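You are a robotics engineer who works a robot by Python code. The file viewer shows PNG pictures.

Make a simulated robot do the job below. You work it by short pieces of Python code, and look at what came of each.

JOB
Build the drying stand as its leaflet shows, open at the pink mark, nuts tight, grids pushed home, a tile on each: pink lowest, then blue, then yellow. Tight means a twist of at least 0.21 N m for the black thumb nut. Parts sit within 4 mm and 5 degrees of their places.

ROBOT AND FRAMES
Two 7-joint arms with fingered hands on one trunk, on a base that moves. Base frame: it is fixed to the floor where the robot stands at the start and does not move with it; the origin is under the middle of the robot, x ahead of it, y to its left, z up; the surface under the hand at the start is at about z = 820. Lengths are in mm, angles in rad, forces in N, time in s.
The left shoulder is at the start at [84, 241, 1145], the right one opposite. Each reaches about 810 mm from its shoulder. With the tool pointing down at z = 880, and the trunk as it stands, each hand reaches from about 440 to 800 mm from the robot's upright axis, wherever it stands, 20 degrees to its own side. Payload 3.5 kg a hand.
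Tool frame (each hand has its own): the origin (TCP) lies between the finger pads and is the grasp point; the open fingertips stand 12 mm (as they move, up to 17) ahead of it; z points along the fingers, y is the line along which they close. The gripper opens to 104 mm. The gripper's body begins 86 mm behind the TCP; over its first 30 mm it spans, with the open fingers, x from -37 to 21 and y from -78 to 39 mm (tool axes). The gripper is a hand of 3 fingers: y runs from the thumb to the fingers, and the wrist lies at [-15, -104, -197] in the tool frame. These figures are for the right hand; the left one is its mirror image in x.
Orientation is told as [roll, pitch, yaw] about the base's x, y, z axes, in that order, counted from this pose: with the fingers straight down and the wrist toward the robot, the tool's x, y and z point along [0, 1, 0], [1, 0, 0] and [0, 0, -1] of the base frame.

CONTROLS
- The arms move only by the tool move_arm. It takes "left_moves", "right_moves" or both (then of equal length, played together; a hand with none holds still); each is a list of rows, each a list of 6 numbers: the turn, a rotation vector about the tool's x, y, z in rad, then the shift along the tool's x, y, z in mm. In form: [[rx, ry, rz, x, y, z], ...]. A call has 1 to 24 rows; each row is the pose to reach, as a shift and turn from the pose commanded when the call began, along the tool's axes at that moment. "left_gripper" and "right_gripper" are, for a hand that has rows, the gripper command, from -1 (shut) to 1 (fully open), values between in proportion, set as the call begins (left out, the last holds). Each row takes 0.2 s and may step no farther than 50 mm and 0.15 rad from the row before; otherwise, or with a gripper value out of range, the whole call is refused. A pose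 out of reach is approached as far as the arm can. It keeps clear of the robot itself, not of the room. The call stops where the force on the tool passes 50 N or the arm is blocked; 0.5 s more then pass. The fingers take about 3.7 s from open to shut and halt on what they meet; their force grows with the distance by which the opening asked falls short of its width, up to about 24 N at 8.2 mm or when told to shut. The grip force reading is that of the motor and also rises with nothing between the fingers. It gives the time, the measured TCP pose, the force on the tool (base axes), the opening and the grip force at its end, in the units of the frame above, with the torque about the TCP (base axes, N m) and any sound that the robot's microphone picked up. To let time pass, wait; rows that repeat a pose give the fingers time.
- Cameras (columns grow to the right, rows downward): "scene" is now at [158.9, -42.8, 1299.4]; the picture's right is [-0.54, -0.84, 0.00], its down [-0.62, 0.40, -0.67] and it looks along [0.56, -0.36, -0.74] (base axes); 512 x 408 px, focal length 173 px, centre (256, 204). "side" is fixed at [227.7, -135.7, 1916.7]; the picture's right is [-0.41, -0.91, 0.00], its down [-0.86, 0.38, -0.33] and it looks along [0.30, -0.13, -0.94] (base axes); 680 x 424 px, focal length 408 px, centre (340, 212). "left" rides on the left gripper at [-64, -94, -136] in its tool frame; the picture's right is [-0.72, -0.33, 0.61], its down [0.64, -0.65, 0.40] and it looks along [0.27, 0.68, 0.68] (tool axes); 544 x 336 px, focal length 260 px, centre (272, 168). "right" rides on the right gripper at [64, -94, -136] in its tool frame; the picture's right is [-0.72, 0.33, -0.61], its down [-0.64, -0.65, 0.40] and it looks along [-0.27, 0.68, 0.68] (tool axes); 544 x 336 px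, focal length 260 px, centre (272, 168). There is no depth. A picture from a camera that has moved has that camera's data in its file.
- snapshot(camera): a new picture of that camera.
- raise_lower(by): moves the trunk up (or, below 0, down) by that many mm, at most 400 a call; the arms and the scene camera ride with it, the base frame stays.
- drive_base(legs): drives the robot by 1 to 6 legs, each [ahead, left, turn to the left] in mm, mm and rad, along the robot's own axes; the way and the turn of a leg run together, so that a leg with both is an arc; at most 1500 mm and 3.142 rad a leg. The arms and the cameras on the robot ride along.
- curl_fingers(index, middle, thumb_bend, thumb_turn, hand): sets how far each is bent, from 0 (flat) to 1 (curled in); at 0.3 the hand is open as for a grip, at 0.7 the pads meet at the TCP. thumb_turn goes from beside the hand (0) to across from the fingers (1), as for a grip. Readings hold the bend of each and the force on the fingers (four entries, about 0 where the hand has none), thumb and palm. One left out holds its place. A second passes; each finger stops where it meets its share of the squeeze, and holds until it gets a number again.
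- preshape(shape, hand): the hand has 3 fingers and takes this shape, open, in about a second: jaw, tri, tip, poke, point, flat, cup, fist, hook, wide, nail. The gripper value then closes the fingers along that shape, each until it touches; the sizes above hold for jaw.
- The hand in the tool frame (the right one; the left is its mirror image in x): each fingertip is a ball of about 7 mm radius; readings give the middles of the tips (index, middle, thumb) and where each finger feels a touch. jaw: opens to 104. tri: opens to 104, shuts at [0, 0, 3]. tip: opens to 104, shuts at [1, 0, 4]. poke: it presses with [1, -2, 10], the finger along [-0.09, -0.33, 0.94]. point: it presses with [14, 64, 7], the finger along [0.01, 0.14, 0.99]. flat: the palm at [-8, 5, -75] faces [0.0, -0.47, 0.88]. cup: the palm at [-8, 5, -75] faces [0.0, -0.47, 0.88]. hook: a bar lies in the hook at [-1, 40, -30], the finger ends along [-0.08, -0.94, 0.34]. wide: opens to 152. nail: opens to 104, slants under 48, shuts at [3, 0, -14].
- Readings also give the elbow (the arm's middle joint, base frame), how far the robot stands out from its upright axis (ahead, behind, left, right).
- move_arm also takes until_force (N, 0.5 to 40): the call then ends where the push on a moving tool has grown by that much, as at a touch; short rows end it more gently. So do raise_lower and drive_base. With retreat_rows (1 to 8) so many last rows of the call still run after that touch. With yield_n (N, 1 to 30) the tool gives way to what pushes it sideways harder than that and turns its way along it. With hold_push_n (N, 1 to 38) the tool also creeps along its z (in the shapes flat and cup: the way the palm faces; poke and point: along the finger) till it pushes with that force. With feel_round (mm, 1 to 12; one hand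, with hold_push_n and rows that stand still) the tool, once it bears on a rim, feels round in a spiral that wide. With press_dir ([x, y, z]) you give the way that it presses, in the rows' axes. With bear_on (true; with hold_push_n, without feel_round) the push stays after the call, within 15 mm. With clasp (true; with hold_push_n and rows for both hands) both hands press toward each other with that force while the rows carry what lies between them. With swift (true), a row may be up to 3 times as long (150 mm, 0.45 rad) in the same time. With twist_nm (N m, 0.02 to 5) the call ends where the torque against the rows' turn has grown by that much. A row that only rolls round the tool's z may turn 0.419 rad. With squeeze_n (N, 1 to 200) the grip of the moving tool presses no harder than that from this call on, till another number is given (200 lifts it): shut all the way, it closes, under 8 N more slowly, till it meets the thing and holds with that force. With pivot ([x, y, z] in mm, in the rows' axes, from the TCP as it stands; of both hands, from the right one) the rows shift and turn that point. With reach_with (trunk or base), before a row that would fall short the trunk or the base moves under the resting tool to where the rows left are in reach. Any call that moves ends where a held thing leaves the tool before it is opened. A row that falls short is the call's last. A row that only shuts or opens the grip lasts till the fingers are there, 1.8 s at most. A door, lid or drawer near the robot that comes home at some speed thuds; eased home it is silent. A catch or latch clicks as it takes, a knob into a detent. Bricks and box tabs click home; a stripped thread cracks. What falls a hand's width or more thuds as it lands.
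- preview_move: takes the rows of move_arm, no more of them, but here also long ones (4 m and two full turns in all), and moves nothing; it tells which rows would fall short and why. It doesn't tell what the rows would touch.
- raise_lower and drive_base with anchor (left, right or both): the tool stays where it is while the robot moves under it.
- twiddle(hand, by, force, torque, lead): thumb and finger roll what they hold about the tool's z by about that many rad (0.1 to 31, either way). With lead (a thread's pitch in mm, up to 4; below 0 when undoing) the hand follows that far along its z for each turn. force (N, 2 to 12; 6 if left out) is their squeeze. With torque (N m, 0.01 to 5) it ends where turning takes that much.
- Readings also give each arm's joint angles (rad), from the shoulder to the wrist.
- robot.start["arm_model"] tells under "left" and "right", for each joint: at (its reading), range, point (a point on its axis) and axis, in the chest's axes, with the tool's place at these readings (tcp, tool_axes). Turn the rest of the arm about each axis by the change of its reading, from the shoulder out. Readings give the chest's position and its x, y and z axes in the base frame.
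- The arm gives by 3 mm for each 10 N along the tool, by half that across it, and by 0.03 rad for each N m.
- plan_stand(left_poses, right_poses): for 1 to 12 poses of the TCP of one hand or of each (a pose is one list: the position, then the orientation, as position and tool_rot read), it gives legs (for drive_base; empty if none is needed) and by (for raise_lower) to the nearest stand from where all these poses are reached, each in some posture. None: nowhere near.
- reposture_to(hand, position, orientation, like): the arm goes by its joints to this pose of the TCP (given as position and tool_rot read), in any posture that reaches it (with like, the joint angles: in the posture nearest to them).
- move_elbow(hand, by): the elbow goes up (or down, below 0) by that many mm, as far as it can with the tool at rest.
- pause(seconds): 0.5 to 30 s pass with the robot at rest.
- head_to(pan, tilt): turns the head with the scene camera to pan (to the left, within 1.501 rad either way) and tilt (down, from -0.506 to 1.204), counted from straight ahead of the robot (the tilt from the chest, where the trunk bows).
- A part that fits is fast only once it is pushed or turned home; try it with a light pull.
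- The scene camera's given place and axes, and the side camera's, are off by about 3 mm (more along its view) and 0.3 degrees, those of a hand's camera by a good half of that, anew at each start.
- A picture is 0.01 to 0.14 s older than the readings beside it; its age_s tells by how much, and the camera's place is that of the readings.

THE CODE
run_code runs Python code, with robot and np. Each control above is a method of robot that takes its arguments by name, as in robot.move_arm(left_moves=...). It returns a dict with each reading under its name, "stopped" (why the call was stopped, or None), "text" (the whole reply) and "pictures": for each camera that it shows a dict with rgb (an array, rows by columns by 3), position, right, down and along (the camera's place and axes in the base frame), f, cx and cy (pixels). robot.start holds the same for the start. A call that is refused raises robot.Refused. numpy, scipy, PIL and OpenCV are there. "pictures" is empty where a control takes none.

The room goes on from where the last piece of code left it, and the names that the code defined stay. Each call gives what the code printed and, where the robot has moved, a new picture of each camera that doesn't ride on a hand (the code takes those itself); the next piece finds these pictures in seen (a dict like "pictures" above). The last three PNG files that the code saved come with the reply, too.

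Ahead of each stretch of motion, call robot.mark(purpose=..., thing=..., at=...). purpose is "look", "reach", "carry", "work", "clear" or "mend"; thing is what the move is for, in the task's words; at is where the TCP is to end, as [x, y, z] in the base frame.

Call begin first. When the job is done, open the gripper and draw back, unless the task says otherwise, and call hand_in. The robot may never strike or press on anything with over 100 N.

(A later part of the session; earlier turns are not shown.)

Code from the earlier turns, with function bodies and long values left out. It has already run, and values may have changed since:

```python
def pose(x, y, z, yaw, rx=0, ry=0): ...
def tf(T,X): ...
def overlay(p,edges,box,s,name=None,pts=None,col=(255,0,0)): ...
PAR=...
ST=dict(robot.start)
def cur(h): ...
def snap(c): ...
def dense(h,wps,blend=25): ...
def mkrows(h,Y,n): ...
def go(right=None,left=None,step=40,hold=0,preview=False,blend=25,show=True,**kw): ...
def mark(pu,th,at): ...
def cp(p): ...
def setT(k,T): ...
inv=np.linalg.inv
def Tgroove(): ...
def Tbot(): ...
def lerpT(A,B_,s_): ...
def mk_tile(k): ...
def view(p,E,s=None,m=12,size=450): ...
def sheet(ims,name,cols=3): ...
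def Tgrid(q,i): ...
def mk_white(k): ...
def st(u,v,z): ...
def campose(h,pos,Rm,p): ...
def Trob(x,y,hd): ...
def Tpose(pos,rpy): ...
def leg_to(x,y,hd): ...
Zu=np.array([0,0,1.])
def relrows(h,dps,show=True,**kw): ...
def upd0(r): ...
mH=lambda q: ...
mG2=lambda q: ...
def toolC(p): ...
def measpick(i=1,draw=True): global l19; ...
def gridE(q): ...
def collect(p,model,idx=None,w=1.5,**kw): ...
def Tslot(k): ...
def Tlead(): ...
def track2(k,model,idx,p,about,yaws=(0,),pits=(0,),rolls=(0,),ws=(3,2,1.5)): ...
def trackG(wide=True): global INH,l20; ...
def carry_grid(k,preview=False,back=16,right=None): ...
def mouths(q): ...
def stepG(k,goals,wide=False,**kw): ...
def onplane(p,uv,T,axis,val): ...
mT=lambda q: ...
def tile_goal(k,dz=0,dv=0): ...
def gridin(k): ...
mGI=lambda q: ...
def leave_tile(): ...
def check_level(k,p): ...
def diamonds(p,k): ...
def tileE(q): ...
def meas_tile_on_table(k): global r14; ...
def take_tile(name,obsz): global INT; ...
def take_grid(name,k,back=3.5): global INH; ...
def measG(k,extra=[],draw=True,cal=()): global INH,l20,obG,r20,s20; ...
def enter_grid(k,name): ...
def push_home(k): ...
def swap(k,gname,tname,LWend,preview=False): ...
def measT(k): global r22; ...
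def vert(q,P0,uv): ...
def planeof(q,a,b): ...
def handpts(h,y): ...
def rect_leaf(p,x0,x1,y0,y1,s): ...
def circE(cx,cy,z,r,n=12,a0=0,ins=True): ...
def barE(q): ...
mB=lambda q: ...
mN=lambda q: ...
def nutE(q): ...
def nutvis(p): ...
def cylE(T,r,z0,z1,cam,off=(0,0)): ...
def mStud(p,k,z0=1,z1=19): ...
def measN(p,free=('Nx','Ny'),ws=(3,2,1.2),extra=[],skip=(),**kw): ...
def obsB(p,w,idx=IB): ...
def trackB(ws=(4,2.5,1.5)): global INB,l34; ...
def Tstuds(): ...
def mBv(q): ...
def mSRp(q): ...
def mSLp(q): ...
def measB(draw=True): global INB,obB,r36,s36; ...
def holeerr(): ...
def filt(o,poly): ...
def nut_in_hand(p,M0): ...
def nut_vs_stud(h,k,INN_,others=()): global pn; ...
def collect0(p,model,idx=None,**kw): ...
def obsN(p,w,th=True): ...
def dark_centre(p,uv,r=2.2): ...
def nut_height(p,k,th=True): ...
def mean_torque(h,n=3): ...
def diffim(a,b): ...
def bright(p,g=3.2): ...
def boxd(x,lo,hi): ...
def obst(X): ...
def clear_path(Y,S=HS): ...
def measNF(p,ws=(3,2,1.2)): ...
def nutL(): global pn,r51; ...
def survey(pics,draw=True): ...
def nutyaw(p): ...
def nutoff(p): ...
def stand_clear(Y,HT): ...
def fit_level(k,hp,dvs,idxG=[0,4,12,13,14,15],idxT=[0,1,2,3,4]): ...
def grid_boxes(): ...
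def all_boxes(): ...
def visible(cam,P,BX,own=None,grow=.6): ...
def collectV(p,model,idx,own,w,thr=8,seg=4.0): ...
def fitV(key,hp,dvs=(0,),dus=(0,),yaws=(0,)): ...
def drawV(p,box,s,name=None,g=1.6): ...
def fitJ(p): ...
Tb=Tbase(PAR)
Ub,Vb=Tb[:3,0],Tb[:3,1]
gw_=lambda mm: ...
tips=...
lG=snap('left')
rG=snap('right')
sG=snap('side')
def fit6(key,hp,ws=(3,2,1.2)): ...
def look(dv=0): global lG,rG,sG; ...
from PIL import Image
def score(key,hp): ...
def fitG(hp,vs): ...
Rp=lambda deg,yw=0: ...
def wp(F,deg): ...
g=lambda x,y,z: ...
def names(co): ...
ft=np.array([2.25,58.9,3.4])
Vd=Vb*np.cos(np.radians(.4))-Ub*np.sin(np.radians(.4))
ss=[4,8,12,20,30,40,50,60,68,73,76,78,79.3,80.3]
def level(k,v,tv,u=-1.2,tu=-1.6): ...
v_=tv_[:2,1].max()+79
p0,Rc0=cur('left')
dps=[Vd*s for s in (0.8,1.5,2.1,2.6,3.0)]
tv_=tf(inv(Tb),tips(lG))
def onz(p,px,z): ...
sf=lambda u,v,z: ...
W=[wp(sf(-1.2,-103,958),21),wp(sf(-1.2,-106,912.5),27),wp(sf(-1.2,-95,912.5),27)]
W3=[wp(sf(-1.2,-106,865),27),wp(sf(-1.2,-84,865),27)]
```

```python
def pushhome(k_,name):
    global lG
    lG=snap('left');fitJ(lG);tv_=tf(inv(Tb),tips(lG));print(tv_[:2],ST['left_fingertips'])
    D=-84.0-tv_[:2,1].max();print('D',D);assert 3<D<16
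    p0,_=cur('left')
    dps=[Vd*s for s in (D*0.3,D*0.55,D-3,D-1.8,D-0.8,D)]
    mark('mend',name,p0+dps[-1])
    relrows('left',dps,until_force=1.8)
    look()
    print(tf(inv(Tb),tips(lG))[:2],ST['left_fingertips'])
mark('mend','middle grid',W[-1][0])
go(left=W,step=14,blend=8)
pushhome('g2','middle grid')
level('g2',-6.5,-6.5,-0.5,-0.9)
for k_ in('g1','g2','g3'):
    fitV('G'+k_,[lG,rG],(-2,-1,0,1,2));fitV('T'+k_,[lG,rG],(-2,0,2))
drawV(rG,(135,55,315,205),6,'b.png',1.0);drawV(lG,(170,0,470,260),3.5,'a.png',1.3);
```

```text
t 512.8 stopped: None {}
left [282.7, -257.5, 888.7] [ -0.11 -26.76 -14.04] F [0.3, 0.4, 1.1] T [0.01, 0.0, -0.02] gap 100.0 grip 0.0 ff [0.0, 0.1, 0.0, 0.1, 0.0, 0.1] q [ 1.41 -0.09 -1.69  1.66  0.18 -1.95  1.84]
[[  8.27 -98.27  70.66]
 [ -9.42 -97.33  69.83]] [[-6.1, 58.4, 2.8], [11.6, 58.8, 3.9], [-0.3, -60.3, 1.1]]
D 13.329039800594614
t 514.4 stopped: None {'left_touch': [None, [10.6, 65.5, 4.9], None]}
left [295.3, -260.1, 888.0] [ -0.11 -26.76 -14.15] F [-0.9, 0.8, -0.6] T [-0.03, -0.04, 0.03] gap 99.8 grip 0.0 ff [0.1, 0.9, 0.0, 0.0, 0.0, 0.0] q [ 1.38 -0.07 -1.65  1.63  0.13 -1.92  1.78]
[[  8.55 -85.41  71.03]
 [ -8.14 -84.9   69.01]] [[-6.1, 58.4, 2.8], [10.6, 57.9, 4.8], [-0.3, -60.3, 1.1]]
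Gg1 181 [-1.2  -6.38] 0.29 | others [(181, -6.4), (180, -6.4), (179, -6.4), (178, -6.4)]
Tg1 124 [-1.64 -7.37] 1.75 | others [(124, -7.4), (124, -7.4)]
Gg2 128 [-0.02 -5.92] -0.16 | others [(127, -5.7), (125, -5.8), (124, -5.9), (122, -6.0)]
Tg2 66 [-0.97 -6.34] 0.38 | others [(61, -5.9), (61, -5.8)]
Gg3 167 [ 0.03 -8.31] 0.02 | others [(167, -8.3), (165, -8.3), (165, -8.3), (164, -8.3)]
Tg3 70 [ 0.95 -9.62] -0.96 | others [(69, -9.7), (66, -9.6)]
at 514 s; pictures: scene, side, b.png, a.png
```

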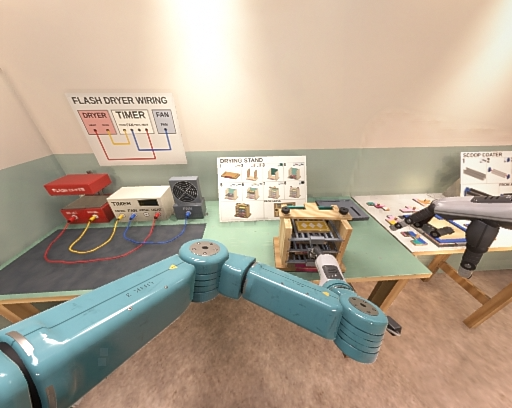

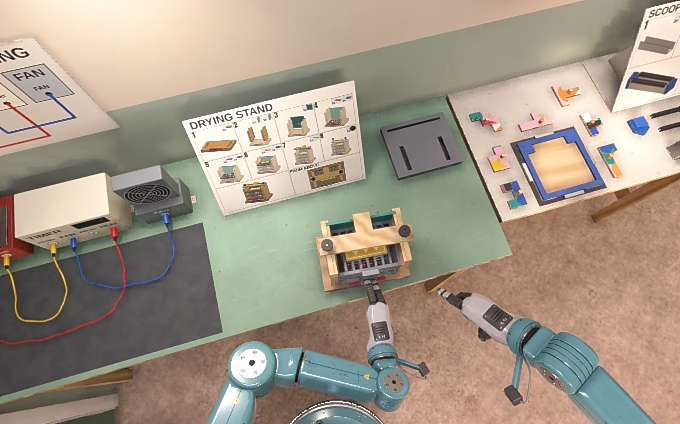

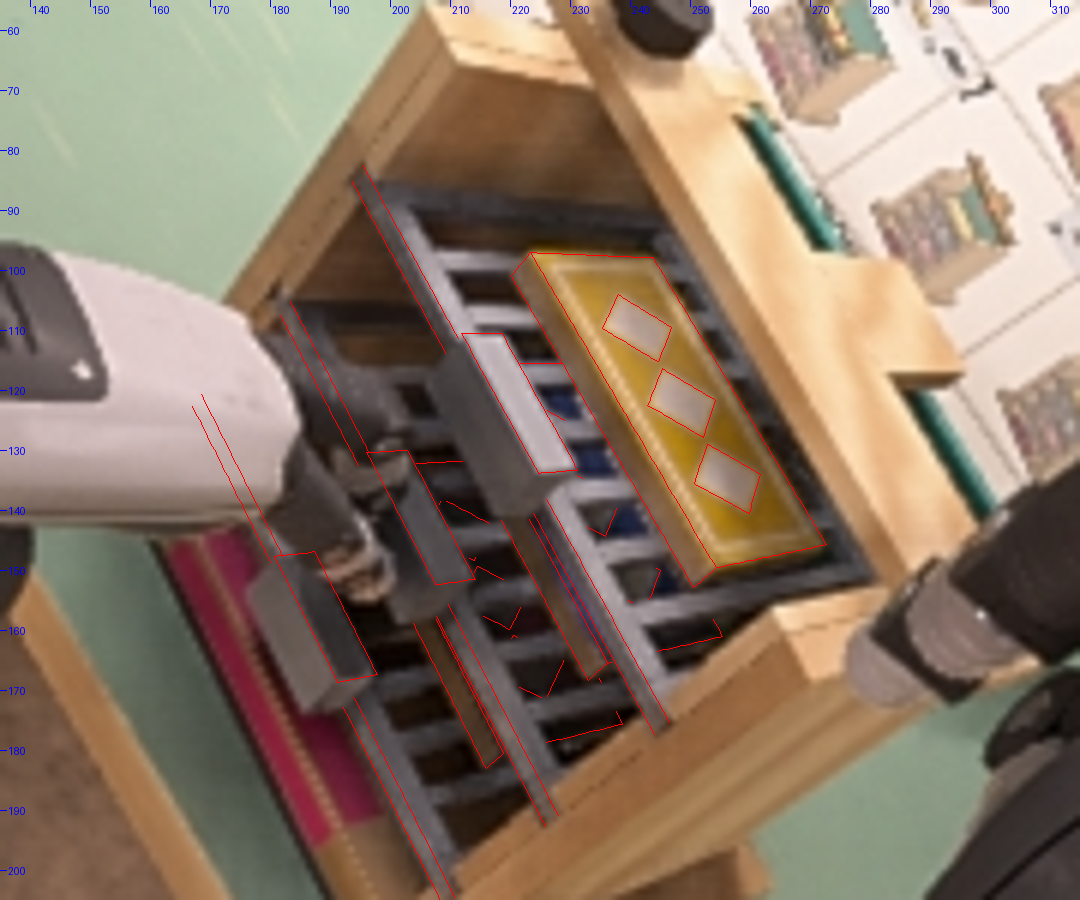

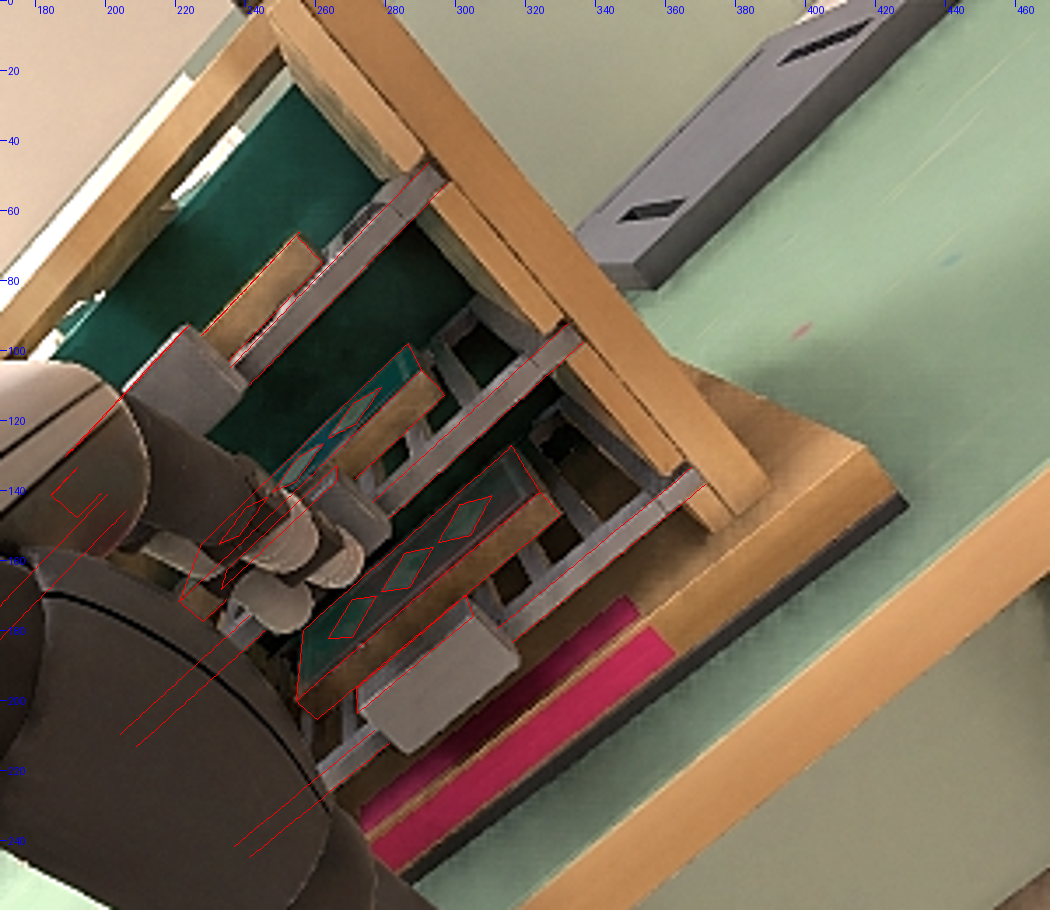

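```python
W=[wp(sf(0,-101,909),27),wp(sf(0,-101,865),27),wp(sf(0,-92,865),27)]
mark('mend','lowest grid',W[-1][0])
go(left=W,step=14,blend=8)
pushhome('g3','lowest grid')
level('g3',-6.3,-8,0,0.9)
for k_ in('g1','g2','g3'):
    fitV('G'+k_,[lG,rG],(-2,-1,0,1,2));fitV('T'+k_,[lG,rG],(-2,0,2))
drawV(rG,(135,55,315,205),6,'b.png',1.0);drawV(lG,(170,0,470,260),3.5,'a.png',1.3);
```

```text
t 516.2 stopped: None {}
left [286.8, -258.4, 842.5] [  0.   -26.76 -14.15] F [-0.4, -0.3, 0.5] T [0.03, -0.04, 0.02] gap 100.5 grip 0.1 ff [0.0, 0.1, 0.0, 0.0, 0.0, 0.0] q [ 1.17 -0.08 -1.59  1.56 -0.1  -1.86  1.7 ]
[[  9.96 -93.62  23.9 ]
 [ -7.53 -92.19  22.76]] [[-6.1, 58.4, 2.8], [11.4, 59.1, 4.4], [-0.3, -60.3, 1.1]]
D 8.186723985462379
t 517.7 stopped: None {'left_touch': [None, [9.7, 66.2, 5.6], None]}
left [293.6, -261.6, 841.5] [ -0.11 -26.76 -14.15] F [-0.5, -0.7, -0.4] T [0.0, -0.05, 0.01] gap 100.2 grip 0.1 ff [0.0, 0.6, 0.1, 0.0, 0.0, 0.0] q [ 1.18 -0.07 -1.58  1.54 -0.1  -1.84  1.69]
[[  9.64 -85.28  24.17]
 [ -7.85 -83.83  23.01]] [[-6.1, 58.4, 2.8], [11.4, 59.1, 4.4], [-0.3, -60.3, 1.1]]
Gg1 185 [-1.08 -6.22] 0.11 | others [(183, -6.3), (180, -6.2), (180, -6.2), (178, -6.2)]
Tg1 126 [-1.71 -7.18] 1.46 | others [(126, -7.2), (126, -7.2)]
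Gg2 140 [-0.47 -5.88] 0.28 | others [(139, -5.9), (138, -5.9), (137, -5.9), (136, -5.9)]
Tg2 34 [-0.93 -6.65] 0.41 | others [(33, -6.6), (33, -6.6)]
Gg3 122 [ 0.08 -5.9 ] 0.06 | others [(121, -5.9), (118, -5.7), (117, -5.8), (116, -5.8)]
Tg3 62 [ 1.16 -6.46] -0.67 | others [(60, -6.5), (57, -6.6)]
at 518 s; pictures: scene, side, b.png, a.png
```

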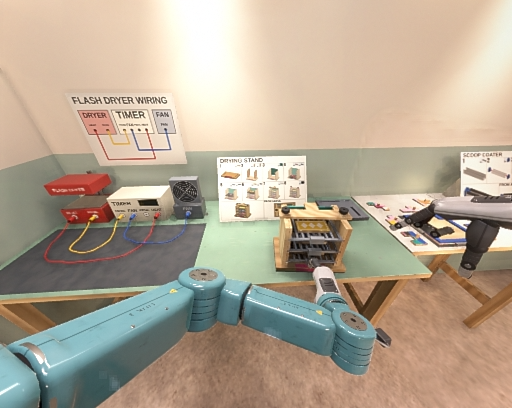

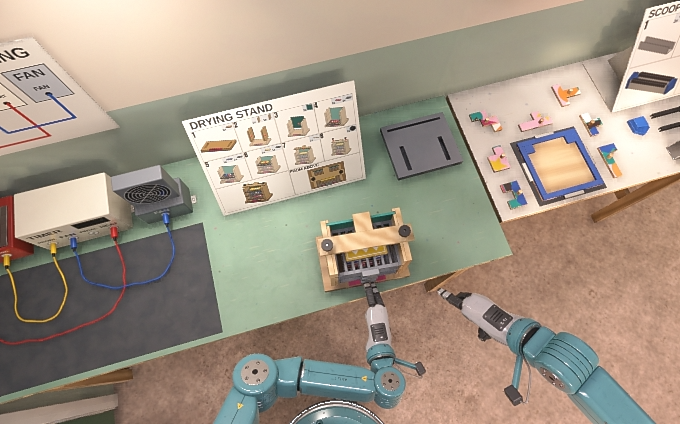

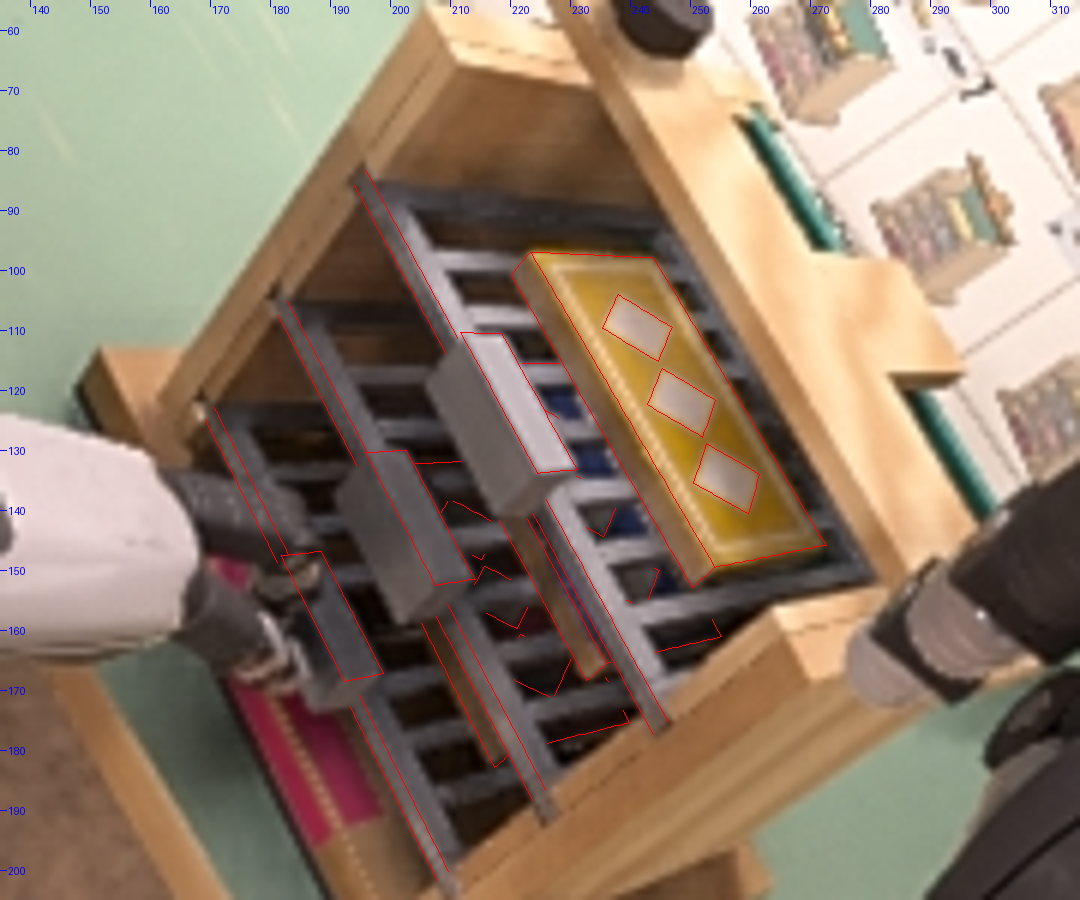

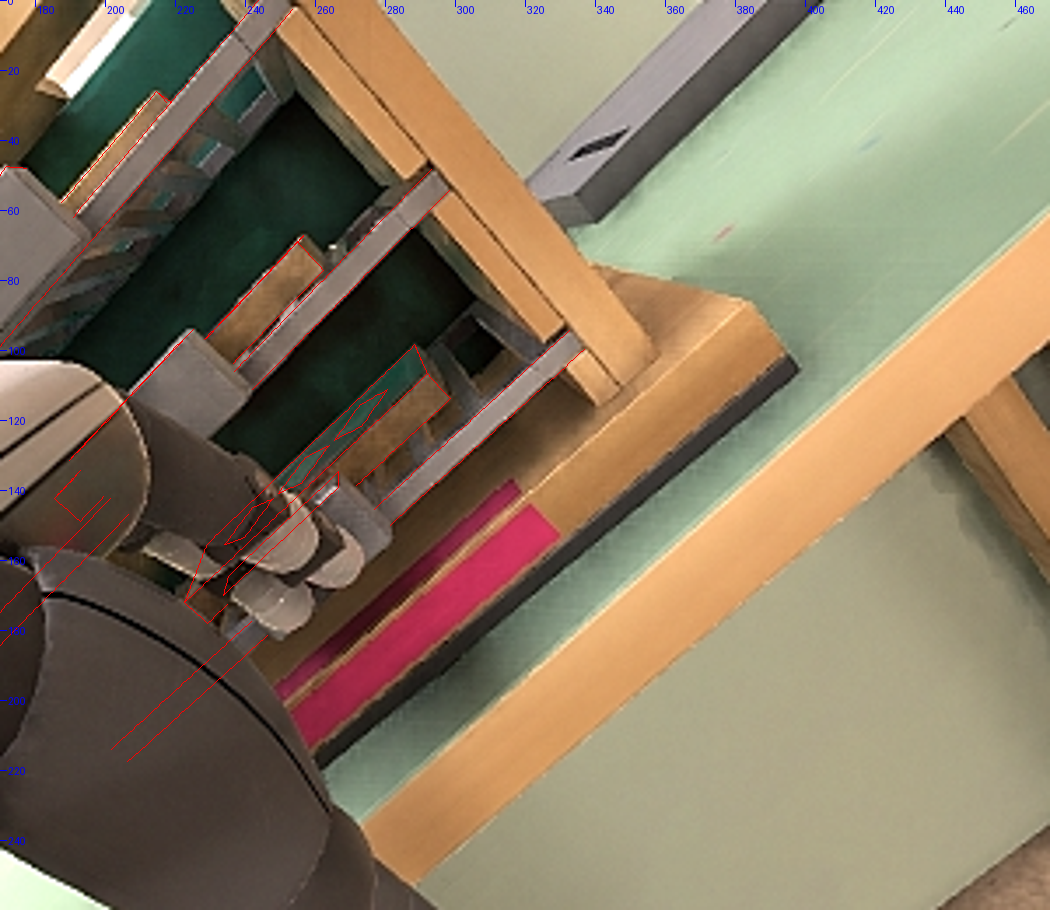

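```python
W=[wp(sf(0,-135,867),26),wp(sf(-90,-185,950),14)]
go(left=W,step=35,blend=20,preview=True)
Y=dense('left',W,20);txt=robot.preview_move(left_moves=mkrows('left',Y,8))['text']
assert 'every row is in reach' in txt
mark('clear','drying stand',W[-1][0])
go(left=W,step=30,blend=20)
look()
for k_ in('g1','g2','g3'):
    fitV('G'+k_,[lG,rG],(-2,-1,0,1,2));fitV('T'+k_,[lG,rG],(-2,0,2))
drawV(rG,(135,25,345,245),5,'b.png',1.0)
Image.fromarray(bright(lG,1.2)['rgb']).resize((1632,1008),Image.LANCZOS).save('a.png')
overlay(sG,[],(180,70,440,310),4,'c.png')
```

```text
8 every row is in reach
left fingertips at the last pose, as now bent (base frame): [[269.0, -168.0, 951.0], [274.0, -151.0, 950.0], [159.0, -134.0, 924.0]]
t 520.3 stopped: None {}
left [214.8, -148.6, 939.2] [  0.06 -14.27 -13.81] F [0.3, 0.8, 0.6] T [0.0, 0.0, 0.01] gap 100.7 grip 0.1 ff [0.0, 0.1, 0.1, 0.1, 0.1, 0.0] q [ 1.88  0.01 -1.81  2.2   0.96 -1.99  2.38]
Gg1 241 [-1.14 -6.02] 0.26 | others [(240, -6.0), (236, -6.0), (236, -6.0), (236, -6.0)]
Tg1 212 [-1.52 -7.02] 1.39 | others [(212, -7.0), (211, -7.0)]
Gg2 204 [-0.28 -5.86] 0.36 | others [(204, -5.9), (202, -5.8), (201, -5.8), (200, -5.8)]
Tg2 120 [-1.02 -6.26] 0.21 | others [(120, -6.3), (119, -6.3)]
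Gg3 204 [-0.01 -5.69] 0.27 | others [(203, -5.7), (203, -5.7), (201, -5.7), (201, -5.7)]
Tg3 73 [ 0.93 -7.58] -1.19 | others [(70, -7.5), (66, -7.4)]
at 520 s; pictures: scene, side, b.png, a.png, c.png
```

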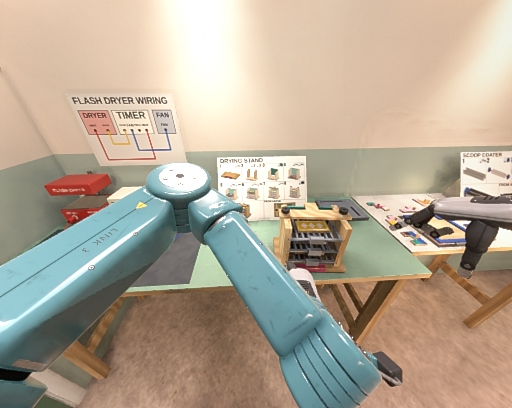

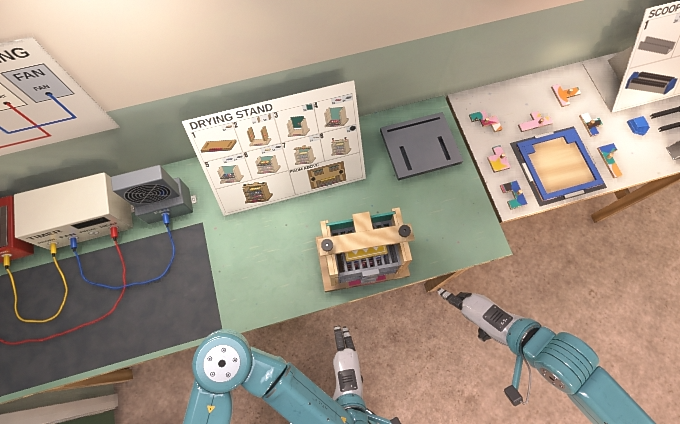

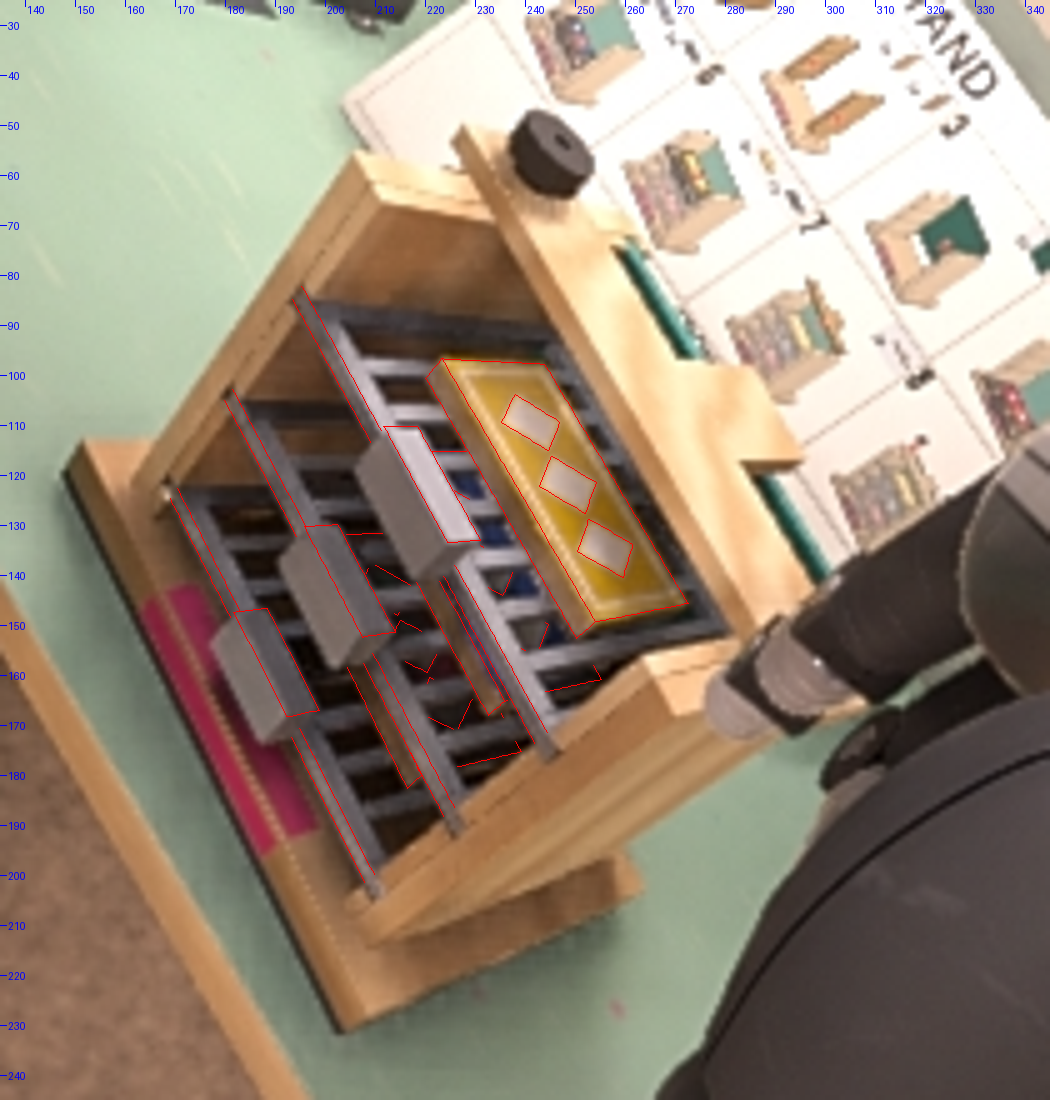

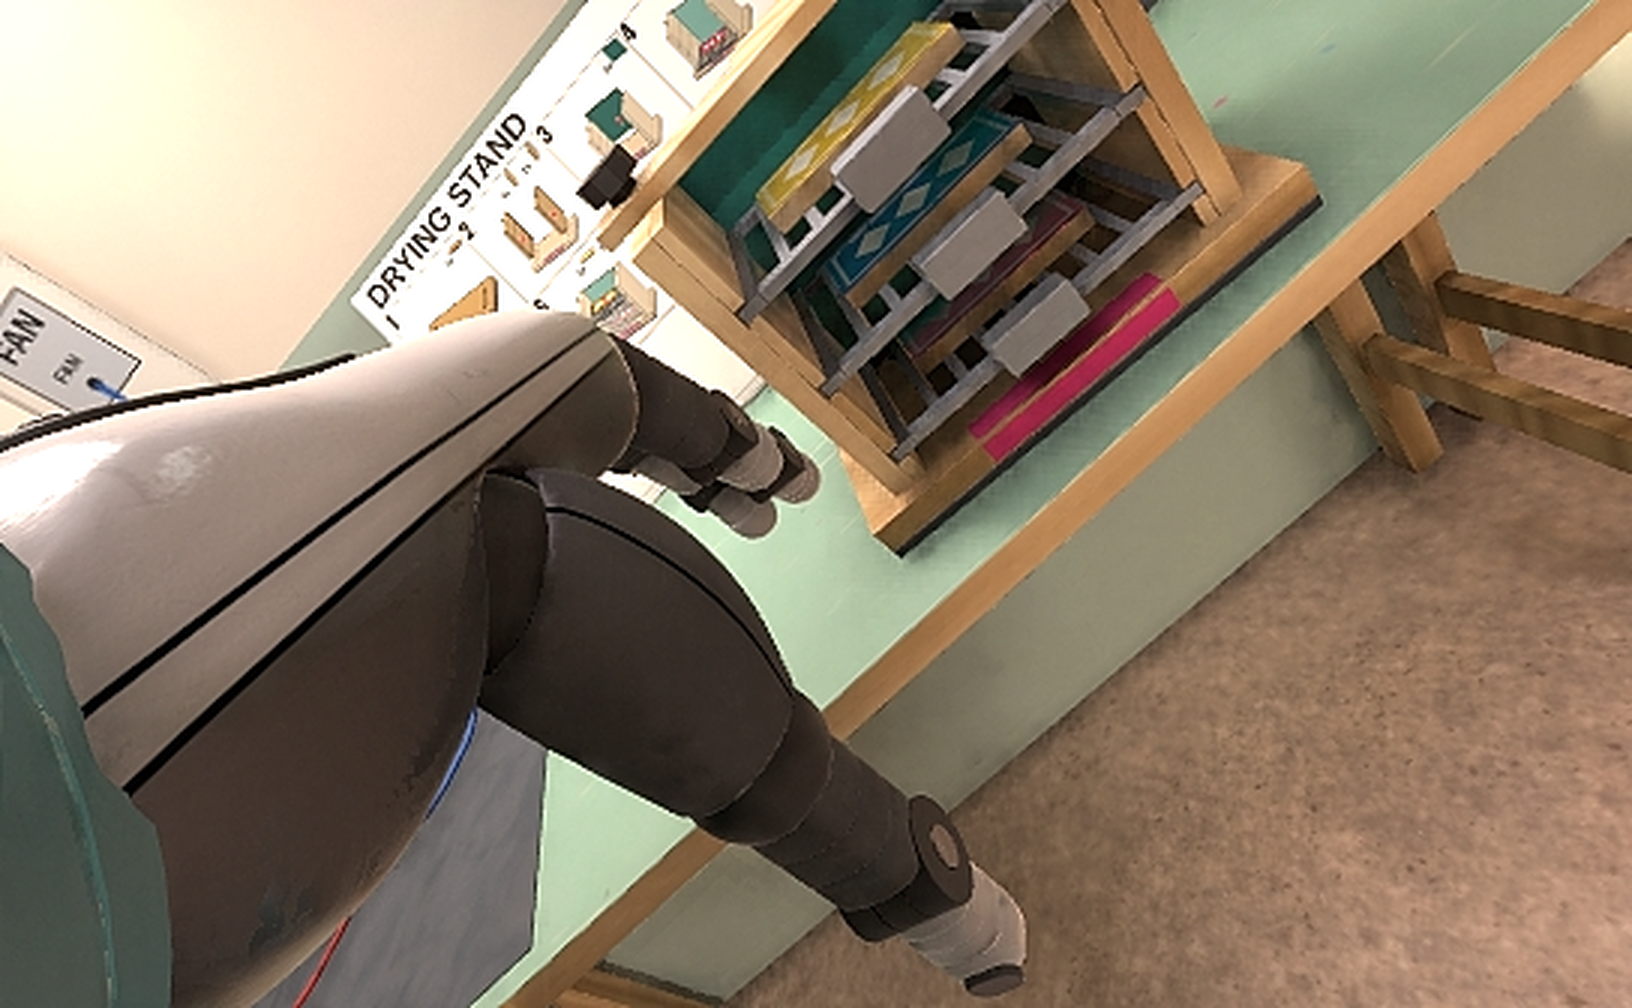

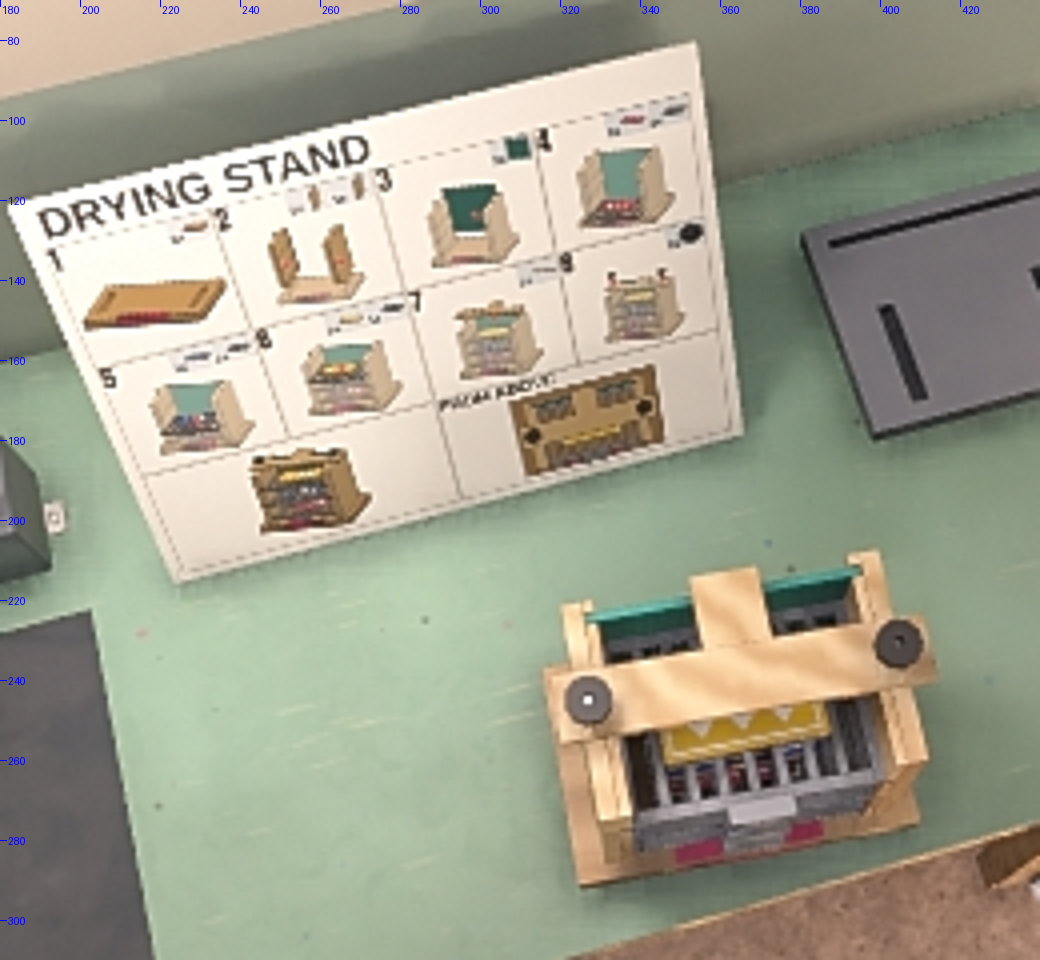

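```python
import copy
Ps_=copy.deepcopy(PAR)
survey([lG,rG,sG],draw=False)
PAR.update(Ps_)
s0=robot.start['pictures']['side']
Image.fromarray(np.vstack([np.array(s0['rgb']),np.array(sG['rgb'])])).resize((1190,1484),Image.LANCZOS).save('a.png')
overlay(bright(lG,1.3),[],(185,0,445,195),5,'b.png');
print(ST['left_finger_gap'],ST['right_finger_gap'])
```

```text
base [428.99, -292.09, -13.9]
SL [-90.47  -0.02 159.95] [-0.08  0.12  0.71]
SR [ 88.65   0.06 159.82] [-0.47  0.1   0.61]
B [ -0.     0.23 169.44] [ 0.   0.  -0.3]
g1 GI 44 [-0.51 -6.08] -0.16
g1 T 49 [-1.23 -7.37] 0.97
g2 GI 27 [-2.16 -5.43] 0.53
g2 T 50 [ 2.2  -6.62] 0.92
g3 GI 38 [ 0.11 -5.72] 0.14
g3 T 44 [ 0.6 -7.6] -1.36
100.7 103.9
at 520 s; pictures: a.png, b.png
```

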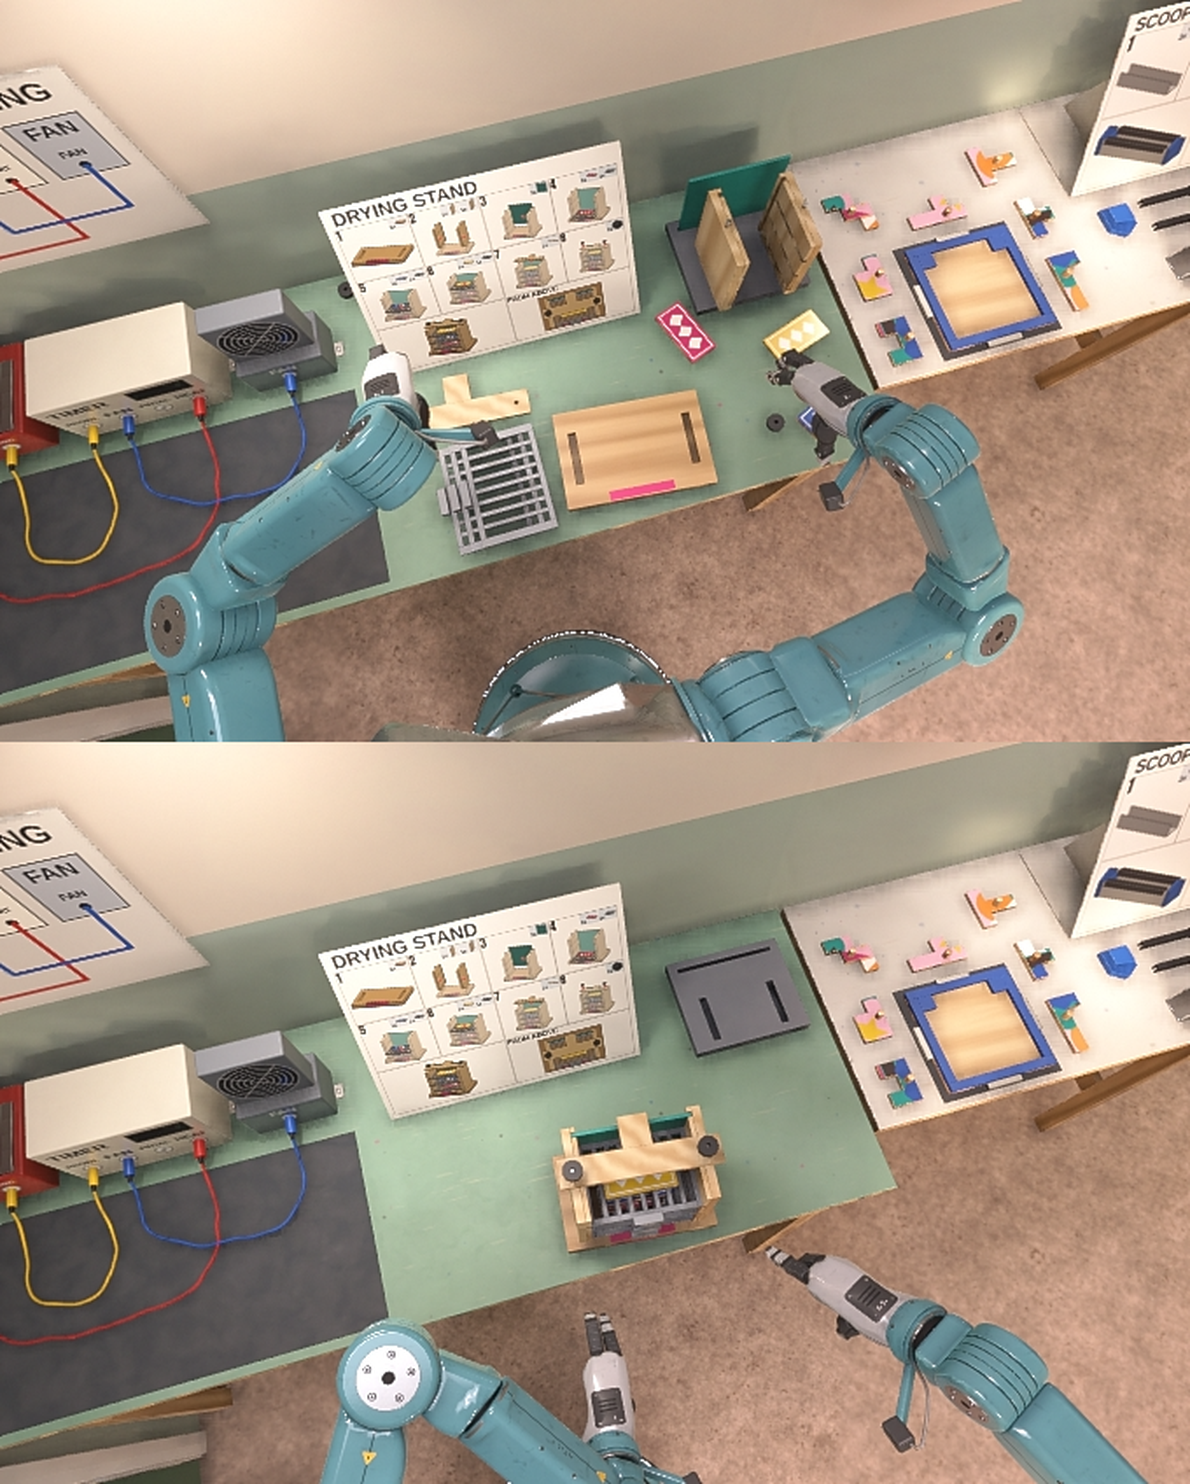

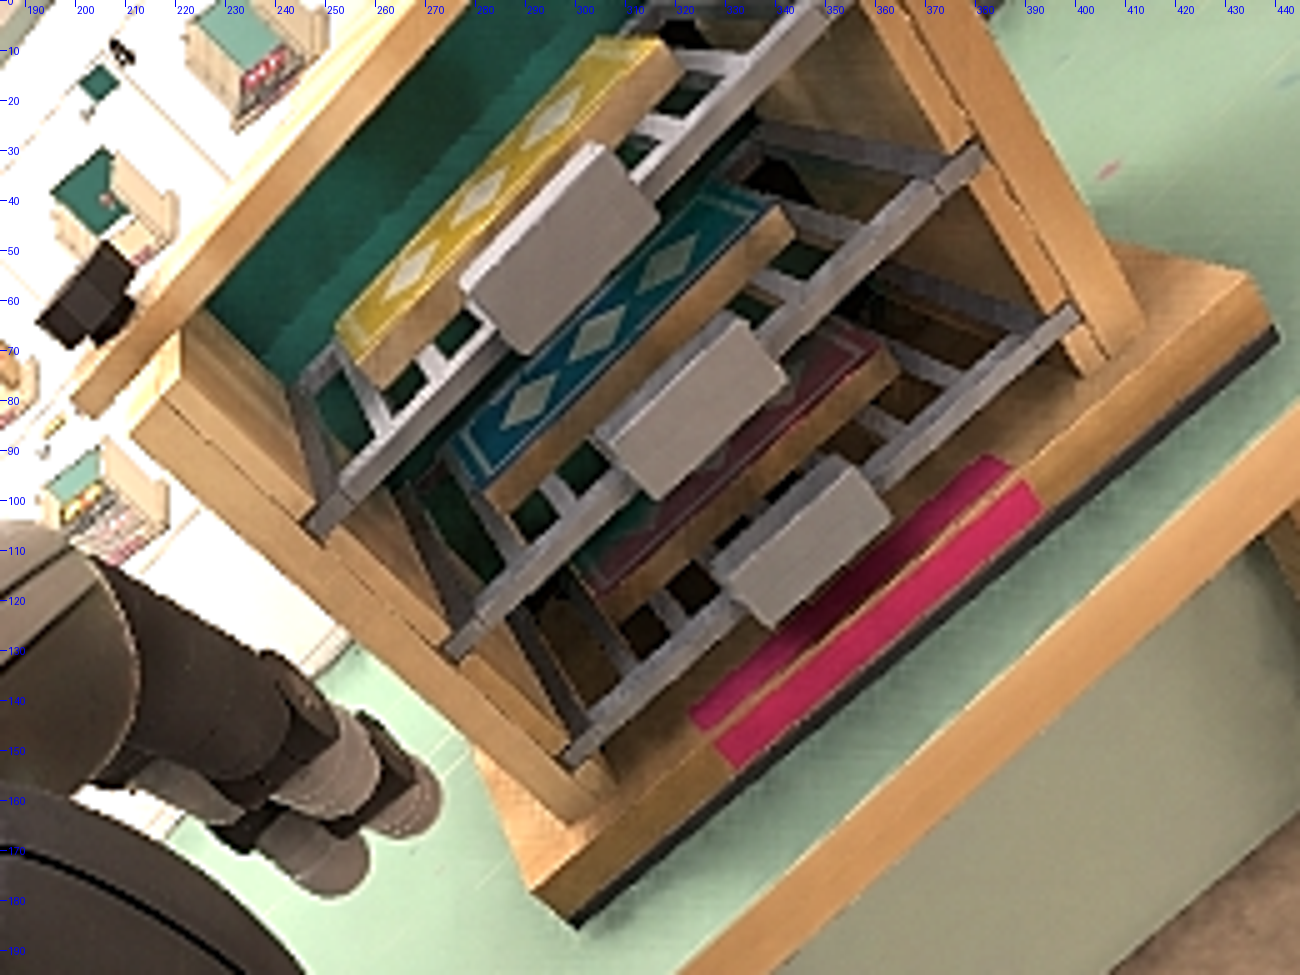

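Request:
hand_in()

```text
Handed in.
```

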